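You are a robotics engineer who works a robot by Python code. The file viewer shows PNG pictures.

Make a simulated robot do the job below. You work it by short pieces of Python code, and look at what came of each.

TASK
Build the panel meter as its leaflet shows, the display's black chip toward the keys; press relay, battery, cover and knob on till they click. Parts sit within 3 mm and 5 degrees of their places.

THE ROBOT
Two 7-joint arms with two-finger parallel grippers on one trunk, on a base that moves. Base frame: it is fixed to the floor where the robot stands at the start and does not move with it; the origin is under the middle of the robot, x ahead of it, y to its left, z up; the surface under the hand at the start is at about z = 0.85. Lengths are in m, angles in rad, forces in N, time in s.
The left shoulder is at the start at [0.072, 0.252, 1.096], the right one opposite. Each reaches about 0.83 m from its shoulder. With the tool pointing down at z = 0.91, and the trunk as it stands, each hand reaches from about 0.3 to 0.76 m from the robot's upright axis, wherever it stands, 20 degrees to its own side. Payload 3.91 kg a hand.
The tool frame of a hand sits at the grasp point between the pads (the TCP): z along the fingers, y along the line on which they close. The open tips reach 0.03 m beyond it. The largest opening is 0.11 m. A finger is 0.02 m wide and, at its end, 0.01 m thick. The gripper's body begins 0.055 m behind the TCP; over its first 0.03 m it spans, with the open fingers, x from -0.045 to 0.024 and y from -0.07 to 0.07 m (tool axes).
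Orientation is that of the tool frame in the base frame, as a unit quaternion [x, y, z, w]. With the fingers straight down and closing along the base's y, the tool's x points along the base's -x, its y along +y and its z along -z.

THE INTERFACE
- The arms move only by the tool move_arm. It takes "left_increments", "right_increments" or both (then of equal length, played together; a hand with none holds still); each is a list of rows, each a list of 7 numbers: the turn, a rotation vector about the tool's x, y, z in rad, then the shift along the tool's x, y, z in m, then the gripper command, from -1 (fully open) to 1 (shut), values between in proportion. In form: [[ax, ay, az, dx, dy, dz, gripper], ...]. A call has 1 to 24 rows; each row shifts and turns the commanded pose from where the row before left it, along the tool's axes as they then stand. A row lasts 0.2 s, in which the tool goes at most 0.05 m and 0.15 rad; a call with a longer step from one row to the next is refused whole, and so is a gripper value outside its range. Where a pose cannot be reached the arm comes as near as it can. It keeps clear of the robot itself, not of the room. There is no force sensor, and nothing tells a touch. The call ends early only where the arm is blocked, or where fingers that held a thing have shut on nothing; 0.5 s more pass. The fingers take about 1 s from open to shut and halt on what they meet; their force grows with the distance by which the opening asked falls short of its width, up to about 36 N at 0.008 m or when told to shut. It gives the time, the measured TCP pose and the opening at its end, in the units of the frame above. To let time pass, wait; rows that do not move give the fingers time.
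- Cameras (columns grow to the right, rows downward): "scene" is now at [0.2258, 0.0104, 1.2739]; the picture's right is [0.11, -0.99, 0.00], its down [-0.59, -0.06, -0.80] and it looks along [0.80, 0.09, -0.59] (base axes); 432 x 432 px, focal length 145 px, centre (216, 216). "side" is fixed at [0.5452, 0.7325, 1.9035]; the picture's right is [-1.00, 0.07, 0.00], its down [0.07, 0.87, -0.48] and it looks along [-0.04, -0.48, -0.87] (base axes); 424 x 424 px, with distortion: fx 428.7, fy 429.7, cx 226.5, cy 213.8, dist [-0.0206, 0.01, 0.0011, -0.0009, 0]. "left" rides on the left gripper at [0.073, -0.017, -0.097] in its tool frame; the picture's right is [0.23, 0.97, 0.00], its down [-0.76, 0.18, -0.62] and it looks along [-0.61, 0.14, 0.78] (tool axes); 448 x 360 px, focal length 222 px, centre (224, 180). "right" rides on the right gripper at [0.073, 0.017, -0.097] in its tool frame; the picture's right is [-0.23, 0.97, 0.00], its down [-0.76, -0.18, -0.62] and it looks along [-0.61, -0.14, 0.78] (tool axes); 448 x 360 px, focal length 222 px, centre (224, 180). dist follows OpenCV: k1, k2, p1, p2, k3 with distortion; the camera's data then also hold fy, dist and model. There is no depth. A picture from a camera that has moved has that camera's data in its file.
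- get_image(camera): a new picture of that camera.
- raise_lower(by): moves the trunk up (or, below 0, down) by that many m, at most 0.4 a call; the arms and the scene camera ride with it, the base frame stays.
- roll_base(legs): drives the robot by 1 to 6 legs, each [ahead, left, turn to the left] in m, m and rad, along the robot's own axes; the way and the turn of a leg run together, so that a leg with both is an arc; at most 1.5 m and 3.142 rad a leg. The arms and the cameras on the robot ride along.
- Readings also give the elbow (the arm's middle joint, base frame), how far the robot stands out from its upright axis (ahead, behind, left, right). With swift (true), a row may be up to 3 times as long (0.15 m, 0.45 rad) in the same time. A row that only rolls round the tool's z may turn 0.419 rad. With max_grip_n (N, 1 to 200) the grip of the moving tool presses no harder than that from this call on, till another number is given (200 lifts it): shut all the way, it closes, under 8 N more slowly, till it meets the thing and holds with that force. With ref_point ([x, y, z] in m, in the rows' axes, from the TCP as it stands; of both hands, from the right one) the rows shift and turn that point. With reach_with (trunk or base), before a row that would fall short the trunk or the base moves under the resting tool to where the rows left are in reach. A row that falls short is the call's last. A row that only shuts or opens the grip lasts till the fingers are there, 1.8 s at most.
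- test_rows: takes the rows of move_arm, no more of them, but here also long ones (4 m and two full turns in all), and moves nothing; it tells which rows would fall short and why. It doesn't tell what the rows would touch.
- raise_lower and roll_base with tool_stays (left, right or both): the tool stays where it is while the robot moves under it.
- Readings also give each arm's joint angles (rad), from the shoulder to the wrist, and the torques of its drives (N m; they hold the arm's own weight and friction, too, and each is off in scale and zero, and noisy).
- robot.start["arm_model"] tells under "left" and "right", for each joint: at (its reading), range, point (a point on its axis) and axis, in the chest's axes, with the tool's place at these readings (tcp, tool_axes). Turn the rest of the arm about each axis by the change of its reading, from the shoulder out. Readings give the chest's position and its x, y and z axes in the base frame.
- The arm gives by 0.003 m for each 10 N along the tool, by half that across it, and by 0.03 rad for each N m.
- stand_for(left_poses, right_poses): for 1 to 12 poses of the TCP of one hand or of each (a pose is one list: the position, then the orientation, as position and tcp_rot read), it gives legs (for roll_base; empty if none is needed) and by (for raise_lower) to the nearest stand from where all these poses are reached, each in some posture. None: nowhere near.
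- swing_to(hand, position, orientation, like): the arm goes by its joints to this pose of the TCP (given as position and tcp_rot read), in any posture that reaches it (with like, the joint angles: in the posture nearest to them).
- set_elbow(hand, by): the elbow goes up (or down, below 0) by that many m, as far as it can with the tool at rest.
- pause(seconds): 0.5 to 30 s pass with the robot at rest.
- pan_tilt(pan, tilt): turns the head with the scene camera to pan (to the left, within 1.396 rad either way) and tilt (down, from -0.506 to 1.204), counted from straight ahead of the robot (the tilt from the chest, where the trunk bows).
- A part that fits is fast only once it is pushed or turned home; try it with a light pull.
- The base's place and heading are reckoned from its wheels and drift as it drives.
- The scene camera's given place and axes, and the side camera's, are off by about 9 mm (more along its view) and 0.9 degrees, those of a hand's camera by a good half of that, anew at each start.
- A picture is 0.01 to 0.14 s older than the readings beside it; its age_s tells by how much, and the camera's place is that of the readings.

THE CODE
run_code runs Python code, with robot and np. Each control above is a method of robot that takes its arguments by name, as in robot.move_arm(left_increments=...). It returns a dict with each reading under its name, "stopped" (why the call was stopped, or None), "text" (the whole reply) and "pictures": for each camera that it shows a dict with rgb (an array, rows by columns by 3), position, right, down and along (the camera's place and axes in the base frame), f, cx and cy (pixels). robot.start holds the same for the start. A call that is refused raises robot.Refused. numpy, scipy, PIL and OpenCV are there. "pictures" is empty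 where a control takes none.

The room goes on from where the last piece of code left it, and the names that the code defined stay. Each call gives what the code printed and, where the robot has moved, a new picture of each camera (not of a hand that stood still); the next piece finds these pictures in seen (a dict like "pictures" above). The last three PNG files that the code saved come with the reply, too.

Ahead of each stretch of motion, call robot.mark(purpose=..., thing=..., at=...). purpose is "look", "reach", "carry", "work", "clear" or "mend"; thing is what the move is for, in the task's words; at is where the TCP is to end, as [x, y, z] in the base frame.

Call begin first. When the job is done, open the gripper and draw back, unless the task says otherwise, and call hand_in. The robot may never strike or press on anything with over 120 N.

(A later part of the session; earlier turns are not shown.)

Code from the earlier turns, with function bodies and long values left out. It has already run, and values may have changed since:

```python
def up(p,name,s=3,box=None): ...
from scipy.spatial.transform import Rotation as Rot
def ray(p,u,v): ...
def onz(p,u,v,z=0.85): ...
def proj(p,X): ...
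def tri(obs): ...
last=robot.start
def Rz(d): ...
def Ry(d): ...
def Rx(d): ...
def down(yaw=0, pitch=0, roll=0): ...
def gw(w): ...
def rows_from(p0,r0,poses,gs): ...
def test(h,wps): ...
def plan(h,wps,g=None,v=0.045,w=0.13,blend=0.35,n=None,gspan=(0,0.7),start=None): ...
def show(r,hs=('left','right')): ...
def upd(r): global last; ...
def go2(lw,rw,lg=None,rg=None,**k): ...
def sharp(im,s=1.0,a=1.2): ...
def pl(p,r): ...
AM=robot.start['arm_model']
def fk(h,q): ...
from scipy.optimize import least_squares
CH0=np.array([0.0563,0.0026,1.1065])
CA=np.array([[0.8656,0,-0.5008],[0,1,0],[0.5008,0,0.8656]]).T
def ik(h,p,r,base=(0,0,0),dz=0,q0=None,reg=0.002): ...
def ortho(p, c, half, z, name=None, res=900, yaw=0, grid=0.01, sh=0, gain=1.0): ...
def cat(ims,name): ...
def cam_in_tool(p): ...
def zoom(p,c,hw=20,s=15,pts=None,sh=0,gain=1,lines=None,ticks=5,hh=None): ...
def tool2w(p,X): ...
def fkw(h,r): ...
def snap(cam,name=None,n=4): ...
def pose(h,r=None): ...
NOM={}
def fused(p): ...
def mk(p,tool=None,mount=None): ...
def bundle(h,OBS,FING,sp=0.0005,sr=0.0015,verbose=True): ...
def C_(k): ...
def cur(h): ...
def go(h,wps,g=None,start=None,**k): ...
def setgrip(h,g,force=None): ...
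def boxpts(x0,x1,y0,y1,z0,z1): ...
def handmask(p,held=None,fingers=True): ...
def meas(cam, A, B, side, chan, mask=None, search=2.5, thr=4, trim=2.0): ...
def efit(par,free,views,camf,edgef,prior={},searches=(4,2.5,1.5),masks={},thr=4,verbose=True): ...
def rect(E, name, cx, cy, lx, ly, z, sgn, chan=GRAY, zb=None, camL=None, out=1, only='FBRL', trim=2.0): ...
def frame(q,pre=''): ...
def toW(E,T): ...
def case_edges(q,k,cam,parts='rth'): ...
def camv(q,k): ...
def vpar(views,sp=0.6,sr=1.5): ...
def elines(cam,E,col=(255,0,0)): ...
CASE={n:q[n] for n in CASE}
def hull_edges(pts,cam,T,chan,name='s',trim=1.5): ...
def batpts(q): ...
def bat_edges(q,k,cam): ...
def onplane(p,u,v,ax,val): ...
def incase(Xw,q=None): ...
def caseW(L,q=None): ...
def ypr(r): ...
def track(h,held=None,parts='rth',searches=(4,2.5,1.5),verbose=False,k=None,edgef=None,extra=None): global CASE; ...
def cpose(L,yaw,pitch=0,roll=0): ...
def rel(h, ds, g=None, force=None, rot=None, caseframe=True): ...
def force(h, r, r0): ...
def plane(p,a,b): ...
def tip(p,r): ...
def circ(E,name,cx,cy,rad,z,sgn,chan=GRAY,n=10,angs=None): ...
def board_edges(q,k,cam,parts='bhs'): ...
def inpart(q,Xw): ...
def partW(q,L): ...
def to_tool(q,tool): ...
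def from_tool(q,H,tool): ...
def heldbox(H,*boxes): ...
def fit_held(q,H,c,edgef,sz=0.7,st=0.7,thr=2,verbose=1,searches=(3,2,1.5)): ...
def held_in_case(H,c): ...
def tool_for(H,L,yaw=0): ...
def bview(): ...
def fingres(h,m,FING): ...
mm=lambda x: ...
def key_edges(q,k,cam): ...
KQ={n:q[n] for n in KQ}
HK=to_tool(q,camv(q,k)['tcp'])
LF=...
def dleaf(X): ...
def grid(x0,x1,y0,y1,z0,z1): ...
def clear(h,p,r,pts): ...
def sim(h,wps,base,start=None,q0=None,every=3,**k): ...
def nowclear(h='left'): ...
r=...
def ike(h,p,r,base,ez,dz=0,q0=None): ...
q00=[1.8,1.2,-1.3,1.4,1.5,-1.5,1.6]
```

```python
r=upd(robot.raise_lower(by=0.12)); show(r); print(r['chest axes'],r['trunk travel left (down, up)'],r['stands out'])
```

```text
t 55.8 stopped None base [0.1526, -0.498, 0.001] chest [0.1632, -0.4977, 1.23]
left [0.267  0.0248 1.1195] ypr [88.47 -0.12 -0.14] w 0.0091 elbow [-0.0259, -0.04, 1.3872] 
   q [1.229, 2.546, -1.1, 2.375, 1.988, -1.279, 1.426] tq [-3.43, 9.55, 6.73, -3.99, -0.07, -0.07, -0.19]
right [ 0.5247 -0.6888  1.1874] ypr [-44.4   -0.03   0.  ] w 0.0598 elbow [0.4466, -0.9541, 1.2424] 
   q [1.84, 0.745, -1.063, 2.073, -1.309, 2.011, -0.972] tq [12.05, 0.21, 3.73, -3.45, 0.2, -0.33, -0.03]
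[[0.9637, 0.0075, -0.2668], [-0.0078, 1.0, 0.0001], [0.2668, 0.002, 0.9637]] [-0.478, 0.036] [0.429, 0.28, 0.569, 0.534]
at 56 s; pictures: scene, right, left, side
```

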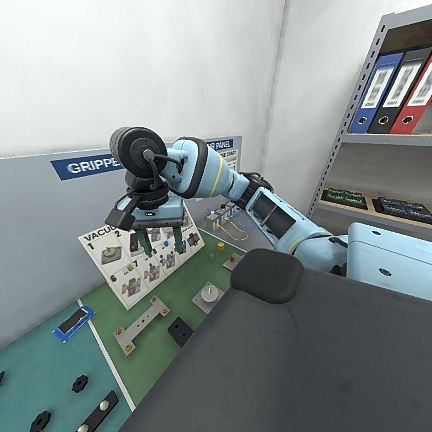

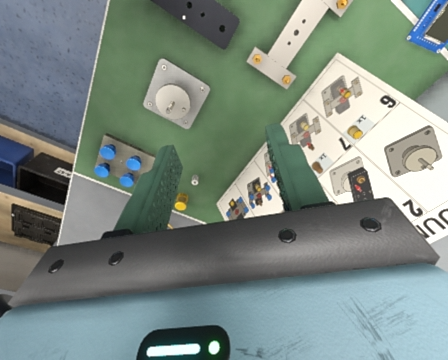

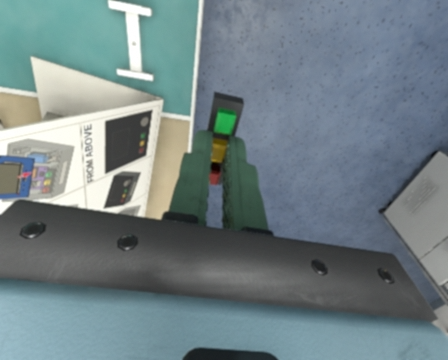

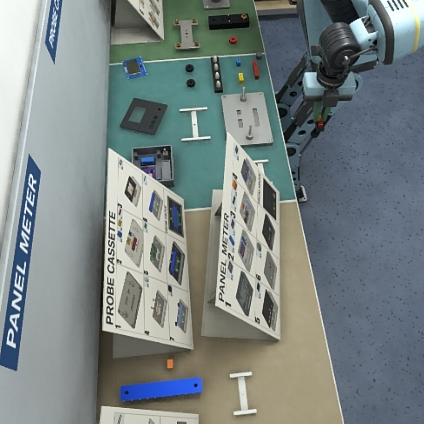

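```python
def setchest():
    global CA,CH0,BASE
    b=last['robot x, y, heading']; BASE=(b[0],b[1],0); CA=np.array(last['chest axes']).T; CH0=np.array(last['chest position'])-[b[0],b[1],0]
setchest()
def clear(h,p,r,pts):
    p=np.array(p); sh,el,wr=pts[1],pts[3],pts[5]; s=np.linspace(0,1,20)[:,None]; d={}
    d['upper']=dleaf(sh+s*(el-sh)).min()-0.07
    u=(pts[4]-wr); u/=np.linalg.norm(u)
    d['fore']=min((dleaf(wr+u*(0.08+0.1*s))-(0.072-0.017*s[:,0])).min(),dleaf(pts[4]+s*(el-pts[4])).min()-0.06)
    d['wrist']=dleaf(wr).min()-0.06
    d['neck']=dleaf(p+r.apply(s*[0,0,-0.05]+[0,0,-0.11])).min()-0.04
    d['body']=dleaf(p+r.apply(np.r_[grid(-.024,.024,-.07,.07,-.105,-.05),grid(-.046,-.02,-.02,.02,-.105,-.055)])).min()
    d['cam']=dleaf(p+r.apply(NOM[h][0]+[0.007,0,-0.01])).min()-0.025
    return {k:int(v*1000) for k,v in d.items()}
q00=[1.8,1.0,-2.0,1.2,1.8,-1.2,1.6]
for base in[BASE,(0.19,-0.498,0),(0.19,-0.3,0),(0.19,0.0,0)]:
  for n,(p_,r_) in {'keys':cpose([-39.4,18.1,65],90),'keys up':cpose([-39.4,18.1,110],90),'relay':tip(caseW([25,5.5,17]),down(92,12)),'relay v':tip(caseW([25,5.5,23]),down(92,0))}.items():
    for ez in(1.17,1.22,1.35):
        q,e,pts=ike('left',p_,r_,base,ez,q0=q00); print(base,n,ez,round(e,3),q.round(2),pts[3].round(2),list(clear('left',p_,r_,pts).values()))
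WP=[([0.40,-0.06,1.11],down(92)),([0.58,-0.06,1.06],down(92)),cpose([-45,5,140],90),cpose([-39.4,18.1,65],90)]
sim('left',WP,BASE); print(test('left',WP)['text'])
```

```text
(0.1526, -0.498, 0) keys 1.17 0.0 [ 1.57  1.01 -1.5   1.14  1.51 -1.36  1.73] [0.37 0.02 1.17] [81, -3, 67, 63, 45, 148]
(0.1526, -0.498, 0) keys 1.22 0.0 [ 1.9   0.97 -2.09  1.14  1.81 -1.16  1.71] [0.39 0.01 1.22] [99, 21, 67, 63, 45, 148]
(0.1526, -0.498, 0) keys 1.35 0.0 [ 2.11  0.84 -2.56  1.14  2.15 -0.98  1.62] [ 0.41 -0.01  1.26] [125, 48, 67, 63, 45, 148]
(0.1526, -0.498, 0) keys up 1.17 0.0 [ 1.53  1.03 -1.29  1.19  1.42 -1.52  1.74] [0.37 0.02 1.17] [85, 6, 84, 75, 52, 154]
(0.1526, -0.498, 0) keys up 1.22 0.0 [ 1.87  1.03 -1.86  1.19  1.69 -1.33  1.74] [0.37 0.02 1.22] [105, 32, 84, 75, 52, 154]
(0.1526, -0.498, 0) keys up 1.35 0.0 [ 2.22  0.87 -2.56  1.19  2.11 -1.07  1.65] [ 0.4  -0.    1.28] [147, 67, 84, 75, 52, 154]
(0.1526, -0.498, 0) relay 1.17 0.0 [ 1.67  0.71 -1.75  0.79  1.47 -1.3   1.74] [ 0.44 -0.05  1.17] [82, 57, 90, 93, 79, 188]
(0.1526, -0.498, 0) relay 1.22 0.0 [ 1.91  0.58 -2.5   0.79  2.08 -1.05  1.68] [ 0.47 -0.08  1.22] [121, 101, 90, 93, 79, 188]
(0.1526, -0.498, 0) relay 1.35 0.0 [ 1.93  0.57 -2.56  0.79  2.14 -1.03  1.67] [ 0.47 -0.08  1.22] [126, 105, 90, 93, 79, 188]
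(0.1526, -0.498, 0) relay v 1.17 0.0 [ 1.66  0.7  -1.72  0.63  1.71 -1.3   1.52] [ 0.44 -0.05  1.17] [82, 45, 46, 63, 57, 160]
(0.1526, -0.498, 0) relay v 1.22 0.0 [ 1.89  0.59 -2.56  0.63  2.44 -1.1   1.4 ] [ 0.46 -0.07  1.21] [114, 85, 46, 63, 57, 160]
(0.1526, -0.498, 0) relay v 1.35 0.0 [ 1.89  0.59 -2.56  0.63  2.44 -1.1   1.4 ] [ 0.46 -0.07  1.21] [114, 85, 46, 63, 57, 160]
(0.19, -0.498, 0) keys 1.17 0.0 [ 1.5   1.13 -1.43  1.34  1.47 -1.37  1.8 ] [0.37 0.04 1.17] [73, -13, 67, 63, 45, 148]
(0.19, -0.498, 0) keys 1.22 0.0 [ 1.9   1.1  -2.04  1.34  1.7  -1.17  1.8 ] [0.39 0.04 1.22] [91, 14, 67, 63, 45, 148]
(0.19, -0.498, 0) keys 1.35 0.0 [ 2.19  0.97 -2.56  1.34  1.99 -0.97  1.73] [0.41 0.02 1.27] [119, 44, 67, 63, 45, 148]
(0.19, -0.498, 0) keys up 1.17 0.0 [ 1.45  1.15 -1.23  1.38  1.42 -1.52  1.81] [0.37 0.05 1.17] [77, 0, 84, 75, 52, 154]
(0.19, -0.498, 0) keys up 1.22 0.0 [ 1.87  1.15 -1.84  1.38  1.63 -1.34  1.82] [0.37 0.05 1.22] [99, 27, 84, 75, 52, 154]
(0.19, -0.498, 0) keys up 1.35 0.0 [ 2.31  1.   -2.56  1.38  1.97 -1.07  1.75] [0.4  0.03 1.29] [140, 63, 84, 75, 52, 154]
(0.19, -0.498, 0) relay 1.17 0.0 [ 1.63  0.87 -1.66  1.08  1.36 -1.34  1.87] [ 0.45 -0.01  1.17] [48, 30, 90, 93, 79, 188]
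(0.19, -0.498, 0) relay 1.22 0.0 [ 1.9   0.8  -2.22  1.08  1.7  -1.13  1.88] [ 0.46 -0.02  1.22] [83, 67, 90, 93, 79, 188]
(0.19, -0.498, 0) relay 1.35 0.0 [ 2.03  0.69 -2.56  1.08  1.96 -0.98  1.83] [ 0.48 -0.05  1.25] [115, 99, 90, 93, 79, 188]
(0.19, -0.498, 0) relay v 1.17 0.0 [ 1.62  0.89 -1.61  0.97  1.57 -1.32  1.68] [ 0.44 -0.01  1.17] [47, 16, 46, 63, 57, 160]
(0.19, -0.498, 0) relay v 1.22 0.0 [ 1.9   0.83 -2.23  0.97  1.98 -1.11  1.63] [ 0.46 -0.02  1.22] [80, 54, 46, 63, 57, 160]
(0.19, -0.498, 0) relay v 1.35 0.0 [ 2.02  0.74 -2.56  0.97  2.26 -0.99  1.55] [ 0.47 -0.03  1.24] [106, 78, 46, 63, 57, 160]
(0.19, -0.3, 0) keys 1.17 0.0 [ 1.61  0.91 -1.6   1.66  1.41 -1.37  2.36] [0.43 0.2  1.17] [30, -21, 67, 63, 45, 148]
(0.19, -0.3, 0) keys 1.22 0.0 [ 1.88  0.88 -1.98  1.66  1.56 -1.19  2.38] [0.45 0.19 1.22] [58, 17, 67, 63, 45, 148]
(0.19, -0.3, 0) keys 1.35 0.0 [ 2.23  0.66 -2.56  1.66  1.9  -0.84  2.31] [0.48 0.14 1.3 ] [122, 64, 67, 63, 45, 148]
(0.19, -0.3, 0) keys up 1.17 0.0 [ 1.58  0.93 -1.43  1.7   1.41 -1.52  2.36] [0.43 0.2  1.17] [34, -8, 84, 75, 52, 154]
(0.19, -0.3, 0) keys up 1.22 0.0 [ 1.86  0.92 -1.82  1.7   1.55 -1.34  2.38] [0.44 0.2  1.22] [64, 28, 84, 75, 52, 154]
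(0.19, -0.3, 0) keys up 1.35 0.0 [ 2.34  0.68 -2.56  1.7   1.95 -0.92  2.29] [0.46 0.15 1.33] [147, 82, 84, 75, 52, 154]
(0.19, -0.3, 0) relay 1.17 0.0 [ 1.67  0.63 -1.73  1.32  1.34 -1.43  2.34] [0.5  0.12 1.17] [-9, -5, 90, 93, 79, 188]
(0.19, -0.3, 0) relay 1.22 0.0 [ 1.88  0.57 -2.1   1.32  1.58 -1.23  2.36] [0.51 0.11 1.22] [40, 42, 90, 93, 79, 188]
(0.19, -0.3, 0) relay 1.35 0.0 [ 2.09  0.39 -2.56  1.32  1.95 -0.96  2.3 ] [0.52 0.06 1.28] [92, 75, 90, 93, 79, 188]
(0.19, -0.3, 0) relay v 1.17 0.0 [ 1.65  0.72 -1.67  1.33  1.48 -1.33  2.22] [0.48 0.15 1.17] [-2, -10, 46, 63, 57, 160]
(0.19, -0.3, 0) relay v 1.22 0.0 [ 1.88  0.67 -2.06  1.33  1.72 -1.13  2.22] [0.49 0.14 1.22] [41, 36, 46, 63, 57, 160]
(0.19, -0.3, 0) relay v 1.35 0.0 [ 2.12  0.49 -2.56  1.33  2.14 -0.86  2.09] [0.51 0.09 1.28] [95, 51, 46, 63, 57, 160]
(0.19, 0.0, 0) keys 1.17 0.0 [ 1.7   0.19 -1.73  1.4   1.46 -1.37  2.83] [0.54 0.29 1.17] [-7, 2, 67, 63, 45, 148]
(0.19, 0.0, 0) keys 1.22 0.0 [ 1.87  0.14 -1.98  1.4   1.67 -1.18  2.83] [0.55 0.27 1.22] [40, 48, 67, 63, 45, 148]
(0.19, 0.0, 0) keys 1.35 0.0 [ 2.21 -0.15 -2.56  1.4   2.37 -0.75  2.58] [0.53 0.19 1.32] [123, 78, 67, 63, 45, 148]
(0.19, 0.0, 0) keys up 1.17 0.0 [ 1.68  0.21 -1.57  1.44  1.42 -1.52  2.84] [0.54 0.29 1.17] [-8, 1, 84, 75, 52, 154]
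(0.19, 0.0, 0) keys up 1.22 0.0 [ 1.85  0.19 -1.81  1.44  1.62 -1.34  2.84] [0.55 0.29 1.22] [40, 51, 84, 75, 52, 154]
(0.19, 0.0, 0) keys up 1.35 0.0 [ 2.31 -0.14 -2.54  1.44  2.45 -0.79  2.54] [0.52 0.19 1.35] [150, 98, 84, 75, 52, 154]
(0.19, 0.0, 0) relay 1.17 0.0 [ 1.71 -0.16 -1.89  0.76  1.58 -1.44  2.54] [0.54 0.17 1.17] [-6, 4, 90, 93, 79, 188]
(0.19, 0.0, 0) relay 1.22 0.0 [ 1.91 -0.31 -2.51  0.76  2.25 -1.19  2.45] [0.53 0.14 1.22] [40, 50, 90, 93, 79, 188]
(0.19, 0.0, 0) relay 1.35 0.0 [ 1.92 -0.32 -2.56  0.76  2.31 -1.17  2.44] [0.53 0.13 1.22] [43, 53, 90, 93, 79, 188]
(0.19, 0.0, 0) relay v 1.17 0.0 [ 1.7   0.02 -1.78  0.98  1.57 -1.32  2.57] [0.54 0.23 1.17] [-6, 4, 46, 63, 57, 160]
(0.19, 0.0, 0) relay v 1.22 0.0 [ 1.88 -0.06 -2.17  0.98  1.97 -1.11  2.53] [0.55 0.21 1.22] [40, 20, 46, 63, 57, 160]
(0.19, 0.0, 0) relay v 1.35 0.0 [ 2.03 -0.2  -2.56  0.98  2.45 -0.93  2.37] [0.54 0.17 1.26] [74, 34, 46, 63, 57, 160]
0 [0.285 0.013 1.118] 0.0 [ 1.19  2.5  -1.05  2.39  1.99 -1.27  1.51] el [-0.01 -0.03  1.39] {'upper': 394, 'fore': 299, 'wrist': 238, 'neck': 212, 'body': 159, 'cam': 245}
3 [ 0.391 -0.053  1.11 ] 0.0 [ 0.85  2.14 -0.59  2.38  1.95 -1.28  2.02] el [0.11 0.04 1.38] {'upper': 369, 'fore': 222, 'wrist': 193, 'neck': 160, 'body': 120, 'cam': 225}
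6 [ 0.512 -0.06   1.079] 0.0 [ 0.04  2.04  0.07  2.06  1.91 -1.21  2.09] el [0.24 0.05 1.37] {'upper': 292, 'fore': 146, 'wrist': 149, 'neck': 117, 'body': 93, 'cam': 205}
9 [ 0.619 -0.034  1.029] 0.0 [-0.5   2.22  0.35  1.61  2.06 -1.07  1.87] el [0.35 0.01 1.36] {'upper': 225, 'fore': 109, 'wrist': 135, 'neck': 124, 'body': 100, 'cam': 210}
12 [0.671 0.009 0.936] 0.0 [-0.93  2.31  0.49  1.2   2.19 -0.97  1.63] el [ 0.41 -0.01  1.28] {'upper': 144, 'fore': 62, 'wrist': 78, 'neck': 72, 'body': 51, 'cam': 154}
13 [0.673 0.013 0.915] 0.0 [-1.    2.32  0.5   1.16  2.21 -0.94  1.61] el [ 0.41 -0.01  1.27] {'upper': 131, 'fore': 53, 'wrist': 67, 'neck': 63, 'body': 45, 'cam': 148}
min {'upper': 131, 'fore': 53, 'wrist': 67, 'neck': 63, 'body': 45, 'cam': 148}
every row is in reach
at 56 s; pictures: scene, side
```

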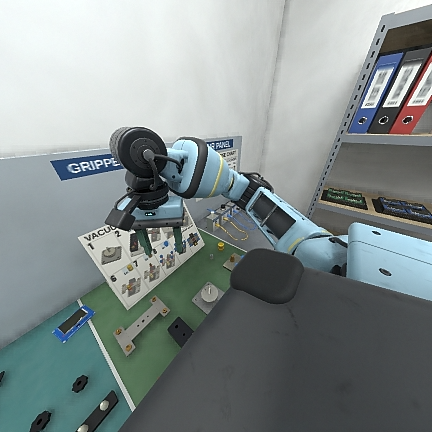

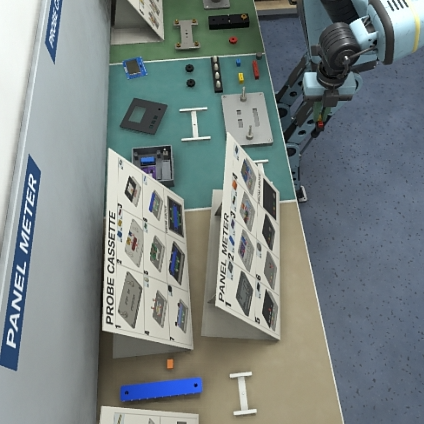

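```python
r=go('left',[([0.40,-0.06,1.11],down(92)),([0.56,-0.06,1.07],down(92)),([0.62,-0.035,1.035],down(92))]); nowclear()
p=snap('left','l8',8); up(p,'a.png',3)
```

```text
t 58.6 stopped None base [0.1525, -0.498, 0.001] chest [0.1616, -0.4981, 1.2299]
left [ 0.6189 -0.0358  1.0365] ypr [91.89 -0.04  0.22] w 0.0091 elbow [0.3386, 0.018, 1.3472] 
   q [-0.527, 2.185, 0.426, 1.607, 2.016, -1.131, 1.895] tq [14.53, 10.09, 6.73, -3.07, -0.26, 0.04, -0.09]
{'upper': 220, 'fore': 111, 'wrist': 140, 'neck': 128, 'body': 102, 'cam': 213}
at 59 s; pictures: scene, left, side, a.png
```

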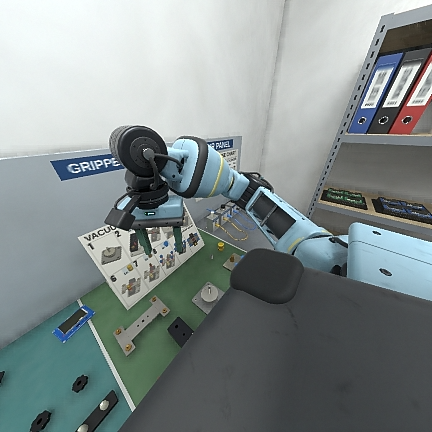

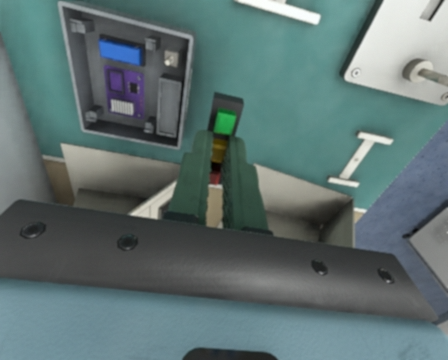

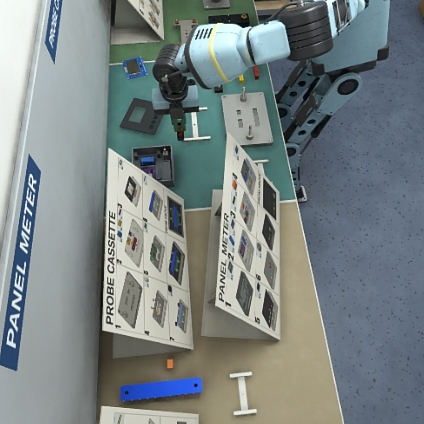

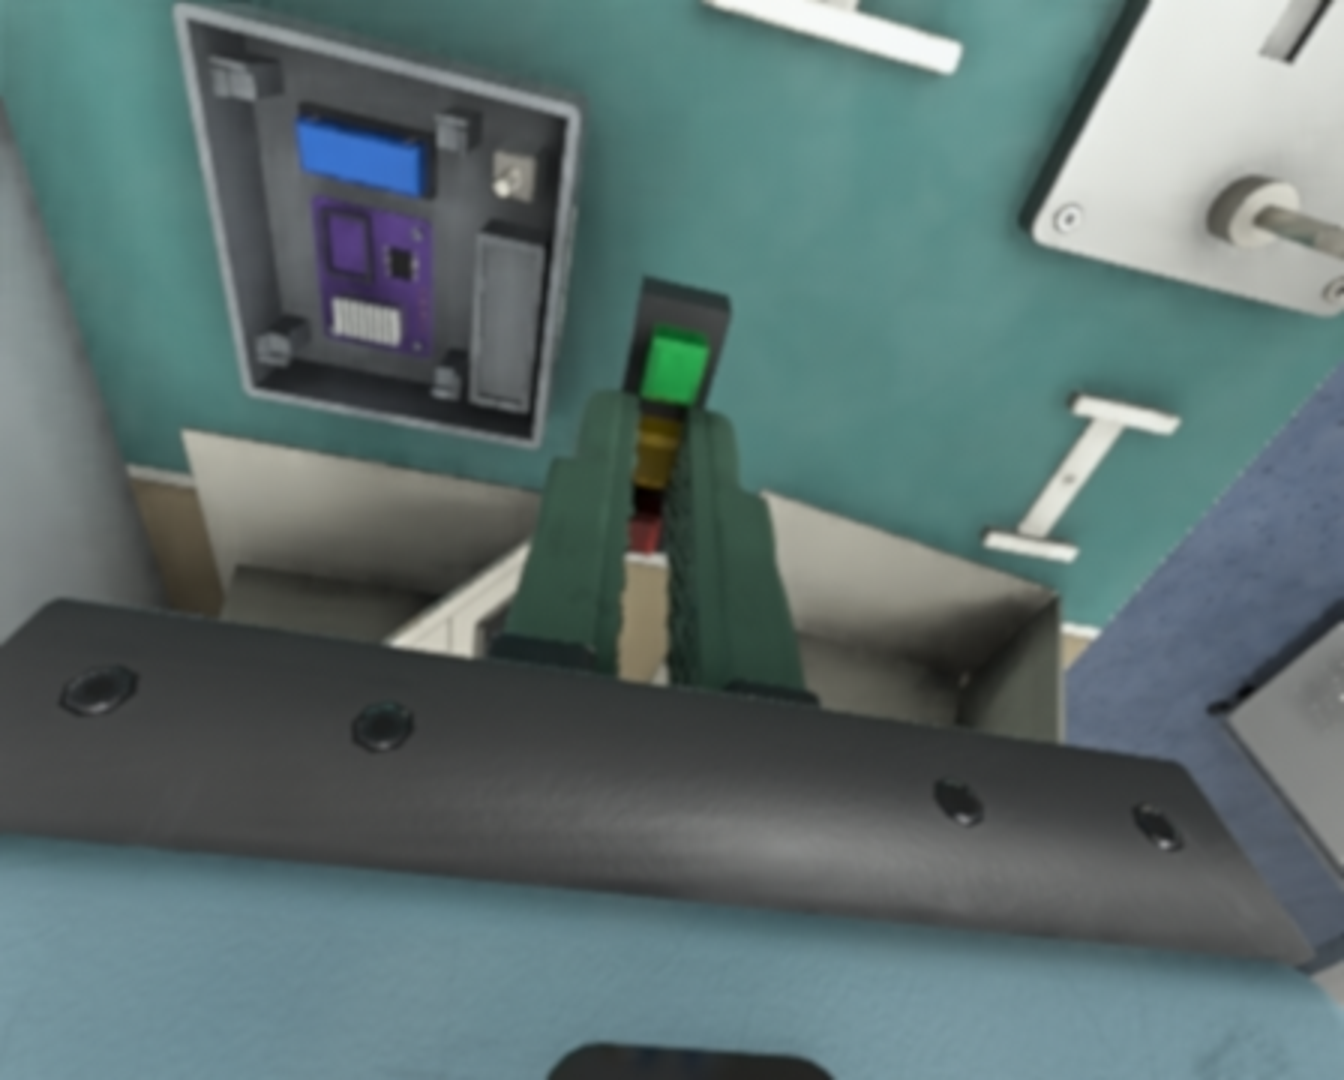

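```python
def reinit(k,pairs):
    cc=C_(k); W=np.array([onz(cc,u,v,0.85+L[2]/1000)[:2] for L,(u,v) in pairs])*1000; Lc=np.array([L[:2] for L,_ in pairs],float)
    a=Lc-Lc.mean(0);b=W-W.mean(0); th=np.arctan2((a[:,0]*b[:,1]-a[:,1]*b[:,0]).sum(),(a*b).sum())
    o=W.mean(0)-Rz(np.degrees(th)).apply([*Lc.mean(0),0])[:2]; print('case was',CASE['x'],CASE['y'],CASE['yaw'],'now',o,np.degrees(th))
    CASE.update(x=o[0],y=o[1],yaw=float(np.degrees(th)))
RC=dict(BR=(57.5,-61.5,36),FR=(-57.5,-61.5,36),FL=(-57.5,61.5,36),BL=(57.5,61.5,36))
CASE_A=dict(CASE)
reinit('l8',[(RC['BR'],(181/3,10/3)),(RC['FR'],(576/3,110/3)),(RC['FL'],(536/3,441/3)),(RC['BL'],(249/3,392/3))])
HKB=heldbox(HK,(-10,10,-32,32,0,19))
c=track('left',HKB,'rt',k='l8')
r=go('left',[tool_for(HK,[-42,12,90]),tool_for(HK,[-39.4,18.1,58])],start=c['tcp'],v=0.035); nowclear()
c=track('left',HKB,'rt'); held_in_case(HK,c)
zoom(c,(170,115),110,6,hh=100,gain=1.2,lines=elines(c,case_edges(CASE,'',c,'rt'))).save('a.png')
```

```text
case was 712.8535888935722 -3.749482857917151 1.985112665792298 now [711.1931 -13.5389] 2.2272871926934195
x=712.46(0.31) y=-11.85(0.18) yaw=2.00(0.04) l8_z=2.14(0.34) l8_a=0.41(1.22) l8_b=-1.98(2.04) | n 503 medres px 0.18
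l8 tool in case [-93.94 -20.57 188.66] ypr [89.87 -0.04  0.08]
t 60.0 stopped None base [0.1525, -0.498, 0.001] chest [0.1617, -0.498, 1.2298]
left [0.6709 0.0054 0.9468] ypr [92.29  0.04  0.26] w 0.0091 elbow [0.4011, -0.0047, 1.286] 
   q [-0.925, 2.29, 0.541, 1.218, 2.136, -1.016, 1.672] tq [17.64, 7.11, 6.19, -3.96, -0.22, 0.01, -0.16]
{'upper': 146, 'fore': 65, 'wrist': 85, 'neck': 78, 'body': 56, 'cam': 159}
x=712.09(0.20) y=-11.64(0.13) yaw=1.99(0.04) l113_z=1.12(0.20) l113_a=2.77(1.23) l113_b=-2.07(2.59) | n 377 medres px 0.10
l113 tool in case [-40.38  18.79  98.11] ypr [90.33 -0.12  0.07]
part in case [-40.34  19.45  55.86] yaw -0.07 pit -0.07 rol 0.14
at 60 s; pictures: scene, left, side, a.png
```

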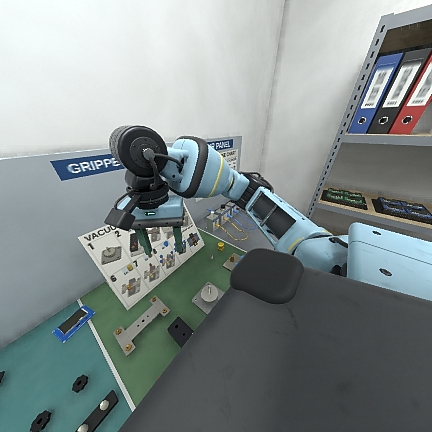

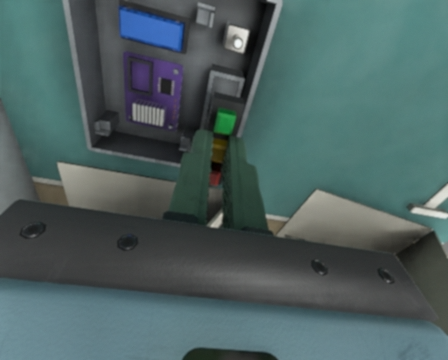

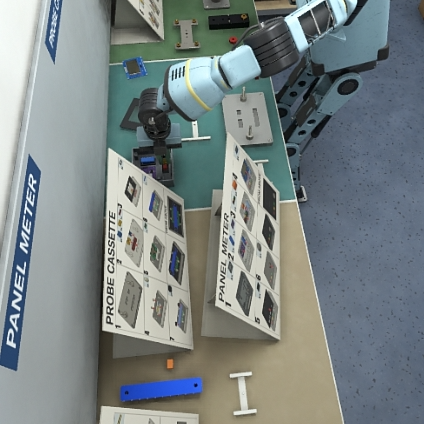

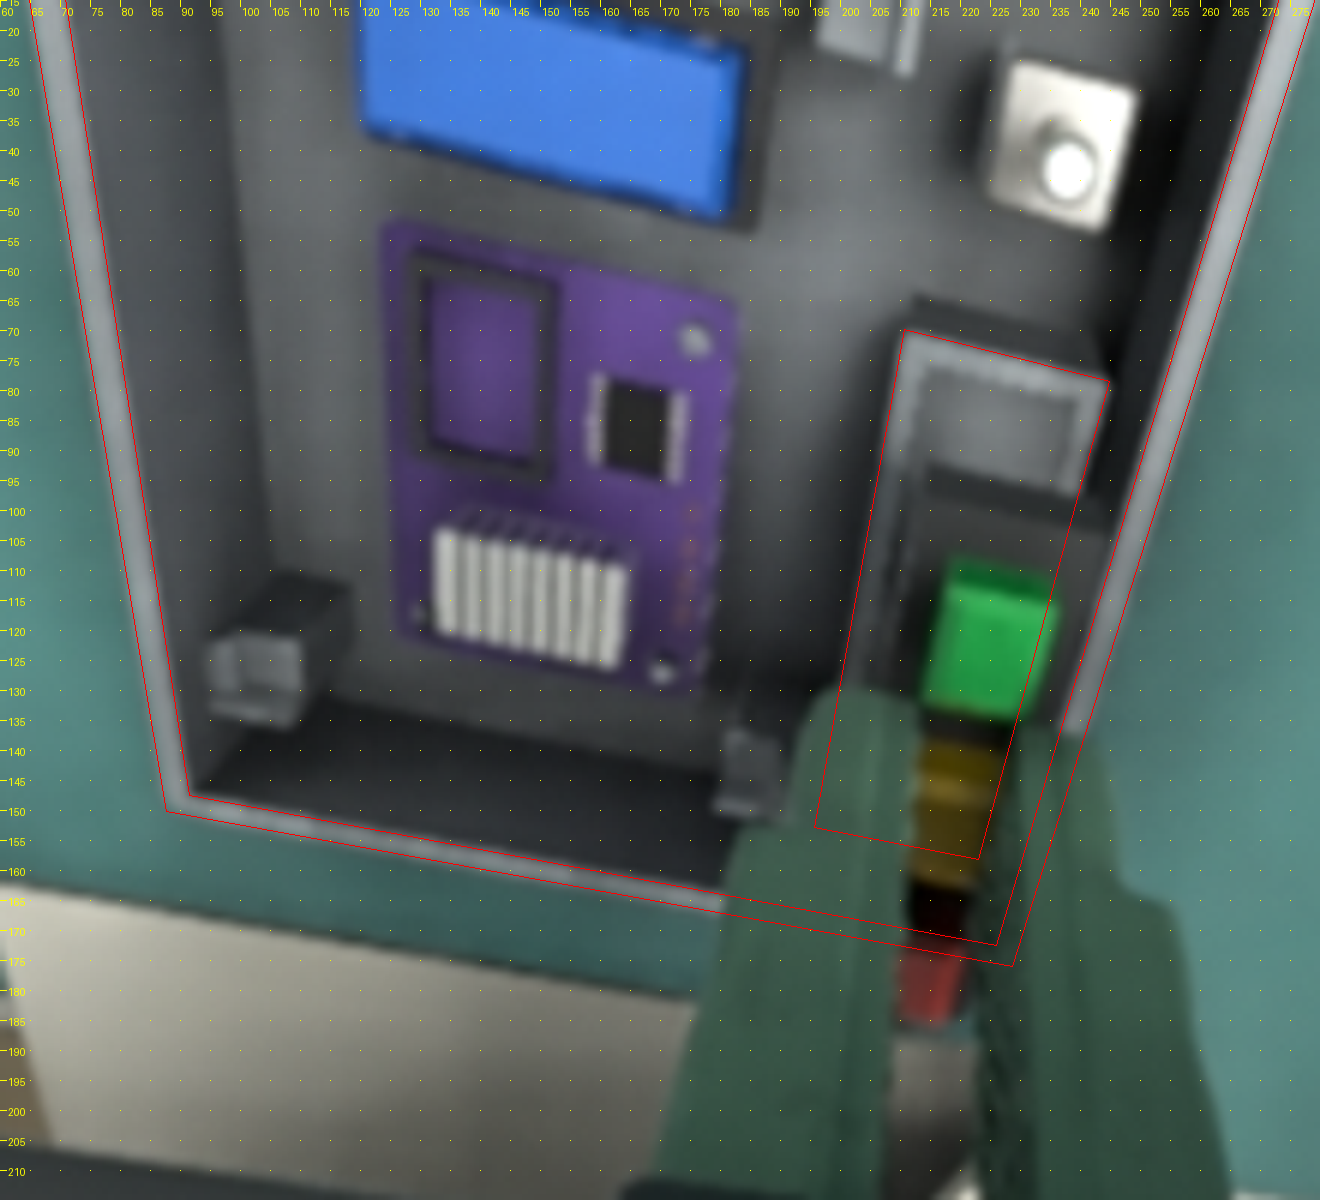

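```python
CASE.update(LX=118.2,LY=126.2,H=36,wt=3.25,tx=-39.03,ty=18.0,tlx=24.5,tly=68.35,tz=26,hx=16,hy=-29,hlx=40.8,hly=16.8,hz=8,fz=3)
c=track('left',HKB,'rt',k=c['k']); L,q=held_in_case(HK,c)
d=np.array([-39,18,0])-L
rel('left',[[0.8*d[0],0.8*d[1],-8],[0,0,-10],[0,0,30-L[2]+18]]); nowclear()
def kview():
    c=track('left',HKB,'rt'); L,q=held_in_case(HK,c)
    zoom(c,(226,108),34,14,hh=32,gain=1.8,sh=1,lines=elines(c,case_edges(CASE,'',c,'t'))+[(proj(c,partW(q,[[-9,0,0],[-9,-31,0],[9,-31,0],[9,0,0]])),(0,255,255))]).save('a.png'); return c,L
c,L=kview()
```

```text
x=711.86(0.16) y=-12.08(0.12) yaw=2.01(0.04) l113_z=0.10(0.17) l113_a=2.03(1.19) l113_b=-1.54(2.16) | n 377 medres px 0.10
l113 tool in case [-40.12  19.23  97.09] ypr [90.31 -0.08  0.11]
part in case [-40.11  19.87  54.84] yaw -0.10 pit -0.03 rol 0.09
t 61.0 stopped None base [0.1525, -0.498, 0.001] chest [0.1618, -0.4981, 1.2299]
left [0.6722 0.0032 0.9233] ypr [92.28  0.04  0.18] w 0.0091 elbow [0.4091, -0.0069, 1.2729] 
   q [-0.986, 2.304, 0.552, 1.194, 2.142, -0.974, 1.667] tq [17.7, 5.49, 6.09, -4.14, -0.2, -0.01, -0.08]
{'upper': 134, 'fore': 57, 'wrist': 78, 'neck': 74, 'body': 55, 'cam': 158}
x=711.91(0.08) y=-12.37(0.05) yaw=1.91(0.02) l114_z=0.25(0.10) l114_a=4.27(0.79) l114_b=-0.64(1.38) | n 425 medres px 0.10
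l114 tool in case [-39.36  17.11  73.67] ypr [90.37 -0.24  0.12]
part in case [-39.36  17.86  31.42] yaw -0.04 pit -0.02 rol 0.25
at 61 s; pictures: scene, left, side, a.png
```

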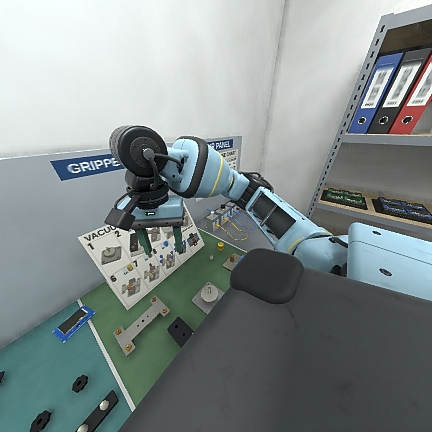

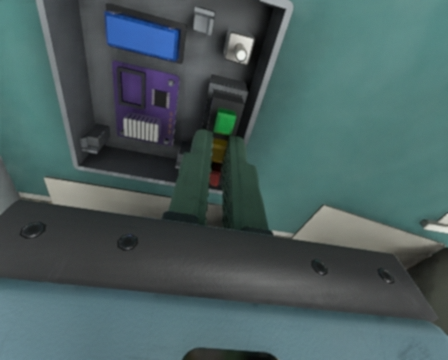

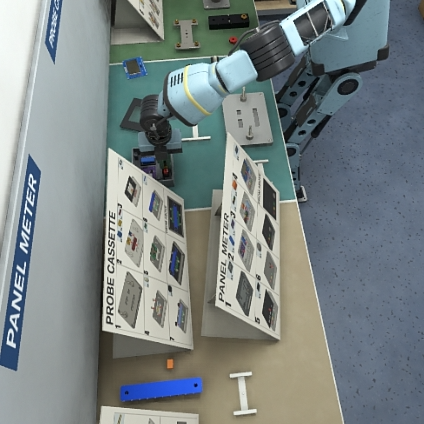

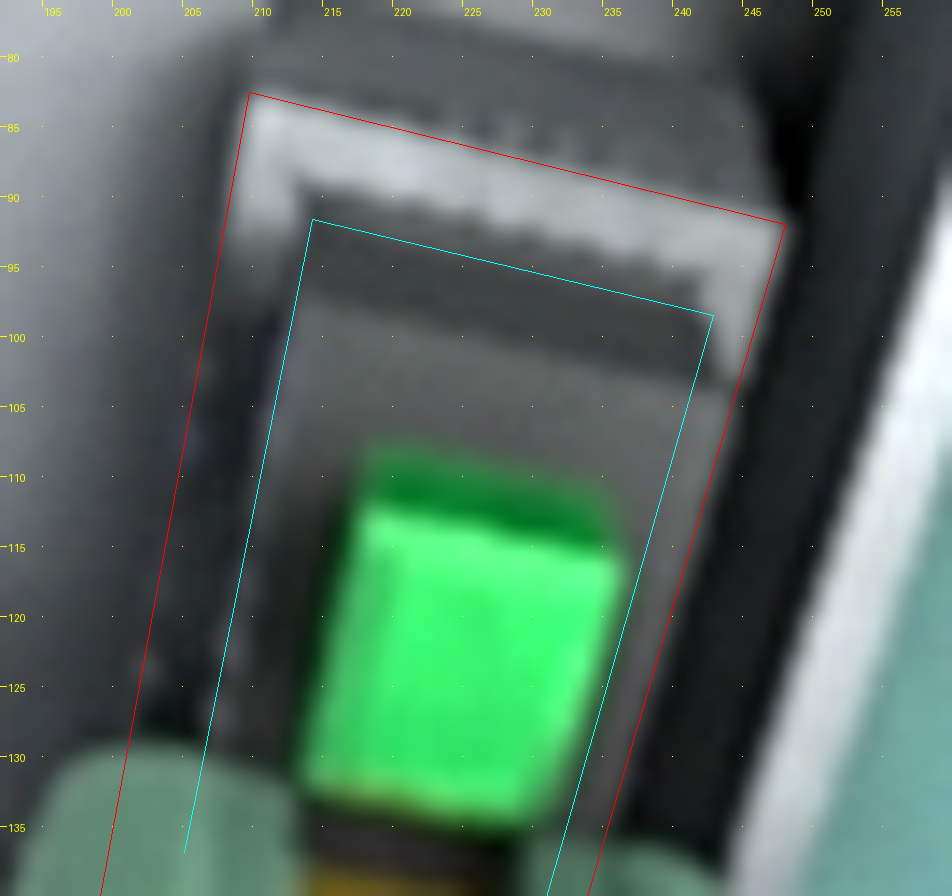

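```python
ref=dict(last)
rel('left',[[0.35,0.15,-3],[0,0,-3],[0,0,-3]])
c,L=kview(); print(force('left',last,ref))
```

```text
t 62.1 stopped None base [0.1525, -0.498, 0.001] chest [0.1616, -0.4981, 1.2298]
left [0.6724 0.0031 0.9145] ypr [92.27  0.14  0.37] w 0.0092 elbow [0.4125, -0.0093, 1.2693] 
   q [-1.016, 2.311, 0.56, 1.173, 2.15, -0.965, 1.656] tq [17.72, 5.92, 5.75, -4.68, -0.32, 0.53, -0.06]
x=711.66(0.10) y=-12.88(0.05) yaw=1.95(0.02) l115_z=0.41(0.12) l115_a=4.61(0.70) l115_b=-2.08(1.86) | n 431 medres px 0.10
l115 tool in case [-38.58  17.16  65.11] ypr [90.31 -0.13  0.16]
part in case [-38.61  17.83  22.86] yaw -0.09 pit 0.02 rol 0.14
[-2.4094 -0.8725  2.1244]
at 62 s; pictures: scene, left, side, a.png
```

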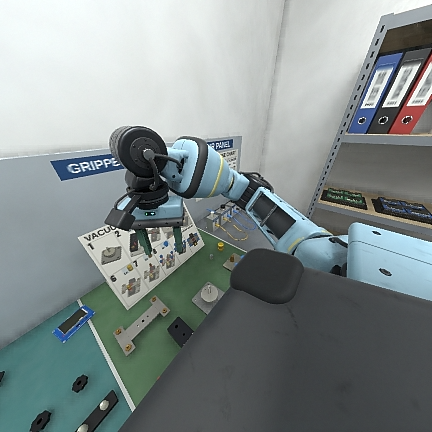

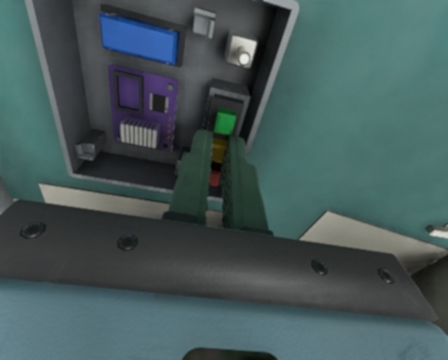

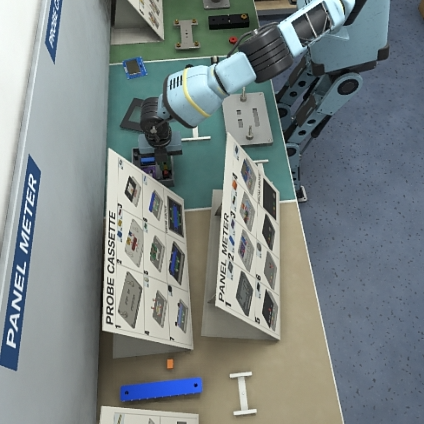

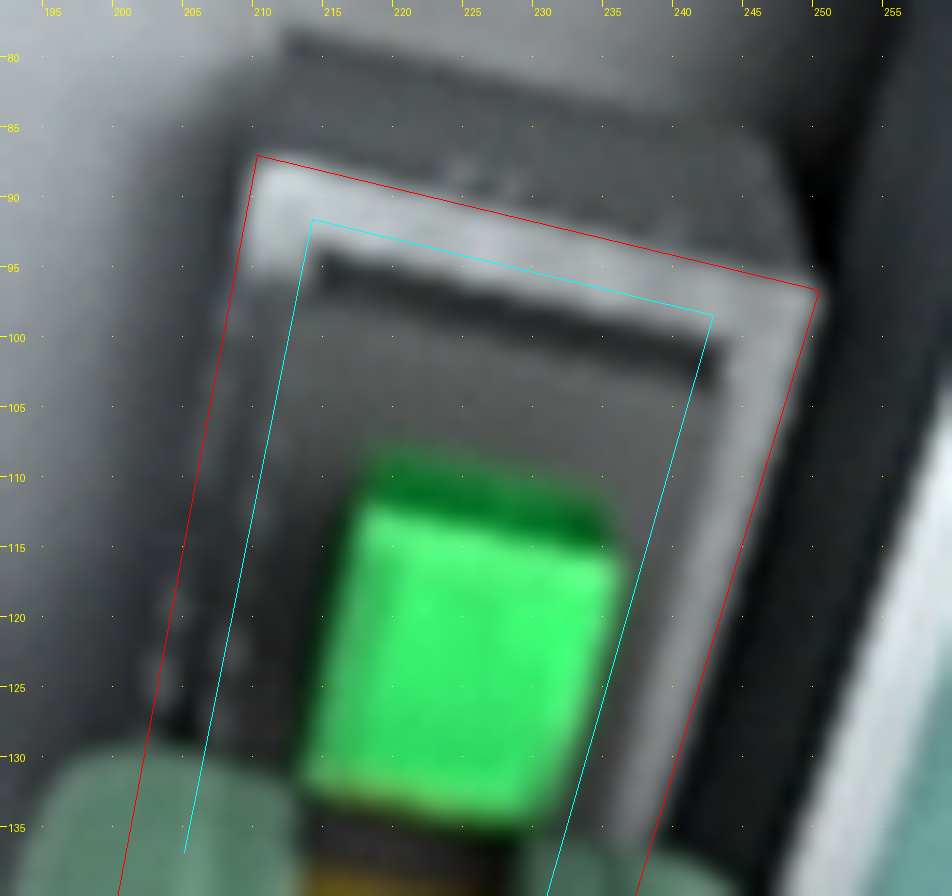

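```python
robot.mark(purpose='clear',thing='keys',at=list(map(float,caseW([-42,10,140]))))
r=rel('left',[[0,0,-0.6]]); setgrip('left',gw(0.0155))
r=rel('left',[[0,0,8],[0,0,25],[-2,-4,30]])
c=track('left',None,'r')
q=dict(KQ); X=caseW([-39,18,22.5])*1000; q.update(x=X[0],y=X[1],z=X[2],yaw=CASE['yaw'])
capE=lambda q,k,cc:{n:e for n,e in key_edges(q,k,cc).items() if n[0]=='c'}
q=efit(q,['x','y','z','yaw'],['h'],lambda q,k:c,capE,dict(z=2),masks={'h':handmask(c)}); print(incase(frame(q)[0]))
zoom(c,(190,100),100,6,hh=85,gain=1.3,sh=1).save('a.png')
RR=down(270,-12)
print(RR.apply([0,0,1]),RR.apply([1,0,0]))
qn=last['left_joint angles']
for base in[(0.17,0.05,0),(0.19,0.02,0),(0.2,-0.03,0)]:
    for ez in(1.24,1.3):
        p_,r_=tip([0.666,0.546,0.857],RR); q,e,pts=ike('left',p_,r_,base,ez,q0=[*qn[:6],-1.5]); print(base,ez,round(e,3),q.round(2),pts[3].round(2),clear('left',p_,r_,pts))
for base in[(0.19,-0.45,0),(0.19,-0.40,0),(0.17,-0.48,0)]:
    for p_,r_ in (tip(caseW([25,5.5,17]),down(92,12)),tip(caseW([25,5.5,70]),down(92,12)),tip(caseW([25,5.5,23]),down(92,0))):
        q,e,pts=ike('left',p_,r_,base,1.25,q0=qn); print(base,round(e,3),q.round(2),pts[3].round(2),clear('left',p_,r_,pts))
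```

```text
t 62.5 stopped None base [0.1525, -0.498, 0.001] chest [0.1614, -0.4982, 1.2299]
left [0.6727 0.003  0.9147] ypr [92.27  0.06  0.19] w 0.0092 elbow [0.4125, -0.0093, 1.2693] 
   q [-1.016, 2.311, 0.56, 1.173, 2.15, -0.962, 1.656] tq [16.94, 5.69, 4.94, -3.63, -0.14, 0.27, 0.0]
t 63.1 stopped None base [0.1525, -0.498, 0.001] chest [0.1615, -0.4983, 1.2299]
left [0.6732 0.0026 0.915 ] ypr [92.27  0.07  0.11] w 0.015 elbow [0.4125, -0.0093, 1.2693] 
   q [-1.014, 2.311, 0.56, 1.175, 2.149, -0.96, 1.658] tq [16.06, 5.92, 4.92, -3.38, -0.16, -0.07, -0.12]
t 64.2 stopped None base [0.1524, -0.498, 0.001] chest [0.1615, -0.4982, 1.2298]
left [ 0.6719 -0.0008  0.978 ] ypr [92.27  0.05  0.15] w 0.015 elbow [0.3942, -0.0036, 1.3036] 
   q [-0.846, 2.281, 0.536, 1.255, 2.124, -1.068, 1.695] tq [16.83, 8.42, 6.55, -4.41, -0.07, -0.13, -0.15]
x=710.93(0.17) y=-12.36(0.17) yaw=2.13(0.04) l116_z=0.50(0.12) l116_a=3.82(1.59) l116_b=-0.63(1.53) | n 359 medres px 0.20
l116 tool in case [-38.76  13.25 128.85] ypr [90.12 -0.13  0.08]
x=671.64(0.12) y=3.61(0.33) z=873.93(0.89) yaw=2.41(0.28) | n 53 medres px 0.11
[-38.6662  17.42    23.9262]
[ 0.      0.2079 -0.9781] [0.     0.9781 0.2079]
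(0.17, 0.05, 0) 1.24 0.0 [-1.12  2.22  0.78  1.37  1.61 -1.04 -1.13] [0.41 0.55 1.24] {'upper': 132, 'fore': -15, 'wrist': 4, 'neck': -15, 'body': 1, 'cam': 61}
(0.17, 0.05, 0) 1.3 0.0 [-0.91  2.52  0.19  1.37  2.12 -0.7  -1.26] [0.46 0.49 1.3 ] {'upper': 142, 'fore': -3, 'wrist': 4, 'neck': -15, 'body': 1, 'cam': 61}
(0.19, 0.02, 0) 1.24 0.0 [-1.1   2.14  0.76  1.4   1.59 -1.04 -1.17] [0.41 0.54 1.24] {'upper': 130, 'fore': -18, 'wrist': 4, 'neck': -15, 'body': 1, 'cam': 61}
(0.19, 0.02, 0) 1.3 0.0 [-0.88  2.43  0.18  1.4   2.05 -0.7  -1.28] [0.46 0.49 1.3 ] {'upper': 142, 'fore': -3, 'wrist': 4, 'neck': -15, 'body': 1, 'cam': 61}
(0.2, -0.03, 0) 1.24 0.0 [-1.08  2.1   0.71  1.31  1.65 -1.   -1.32] [0.41 0.5  1.24] {'upper': 126, 'fore': -27, 'wrist': 4, 'neck': -15, 'body': 1, 'cam': 61}
(0.2, -0.03, 0) 1.3 0.0 [-0.88  2.44  0.03  1.31  2.29 -0.63 -1.53] [0.47 0.44 1.3 ] {'upper': 135, 'fore': -2, 'wrist': 4, 'neck': -15, 'body': 1, 'cam': 61}
(0.19, -0.45, 0) 0.0 [-1.11  2.46  0.7   1.21  1.82 -1.03  2.03] [ 0.48 -0.    1.25] {'upper': 91, 'fore': 81, 'wrist': 99, 'neck': 101, 'body': 87, 'cam': 196}
(0.19, -0.45, 0) 0.0 [-1.12  2.34  0.97  1.28  1.64 -1.25  2.05] [0.46 0.02 1.25] {'upper': 83, 'fore': 74, 'wrist': 105, 'neck': 101, 'body': 84, 'cam': 193}
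(0.19, -0.45, 0) 0.0 [-1.11  2.4   0.7   1.15  2.08 -0.99  1.78] [0.47 0.01 1.25] {'upper': 85, 'fore': 67, 'wrist': 55, 'neck': 71, 'body': 65, 'cam': 168}
(0.19, -0.4, 0) 0.0 [-1.13  2.51  0.75  1.28  1.76 -1.06  2.16] [0.49 0.03 1.25] {'upper': 76, 'fore': 71, 'wrist': 99, 'neck': 101, 'body': 87, 'cam': 196}
(0.19, -0.4, 0) 0.0 [-1.13  2.4   0.99  1.34  1.63 -1.27  2.17] [0.47 0.06 1.25] {'upper': 74, 'fore': 69, 'wrist': 105, 'neck': 101, 'body': 84, 'cam': 193}
(0.19, -0.4, 0) 0.0 [-1.12  2.42  0.77  1.24  1.98 -1.    1.94] [0.48 0.06 1.25] {'upper': 73, 'fore': 59, 'wrist': 55, 'neck': 71, 'body': 65, 'cam': 168}
(0.17, -0.48, 0) 0.0 [-1.11  2.55  0.53  1.02  2.07 -0.97  1.83] [ 0.48 -0.05  1.25] {'upper': 122, 'fore': 107, 'wrist': 99, 'neck': 101, 'body': 87, 'cam': 196}
(0.17, -0.48, 0) 0.0 [-1.12  2.4   0.89  1.1   1.75 -1.21  1.9 ] [ 0.45 -0.02  1.25] {'upper': 105, 'fore': 90, 'wrist': 105, 'neck': 101, 'body': 84, 'cam': 193}
(0.17, -0.48, 0) 0.0 [-1.11  2.53  0.46  0.93  2.44 -0.96  1.53] [ 0.47 -0.05  1.25] {'upper': 117, 'fore': 86, 'wrist': 55, 'neck': 71, 'body': 65, 'cam': 168}
at 64 s; pictures: scene, left, side, a.png
```

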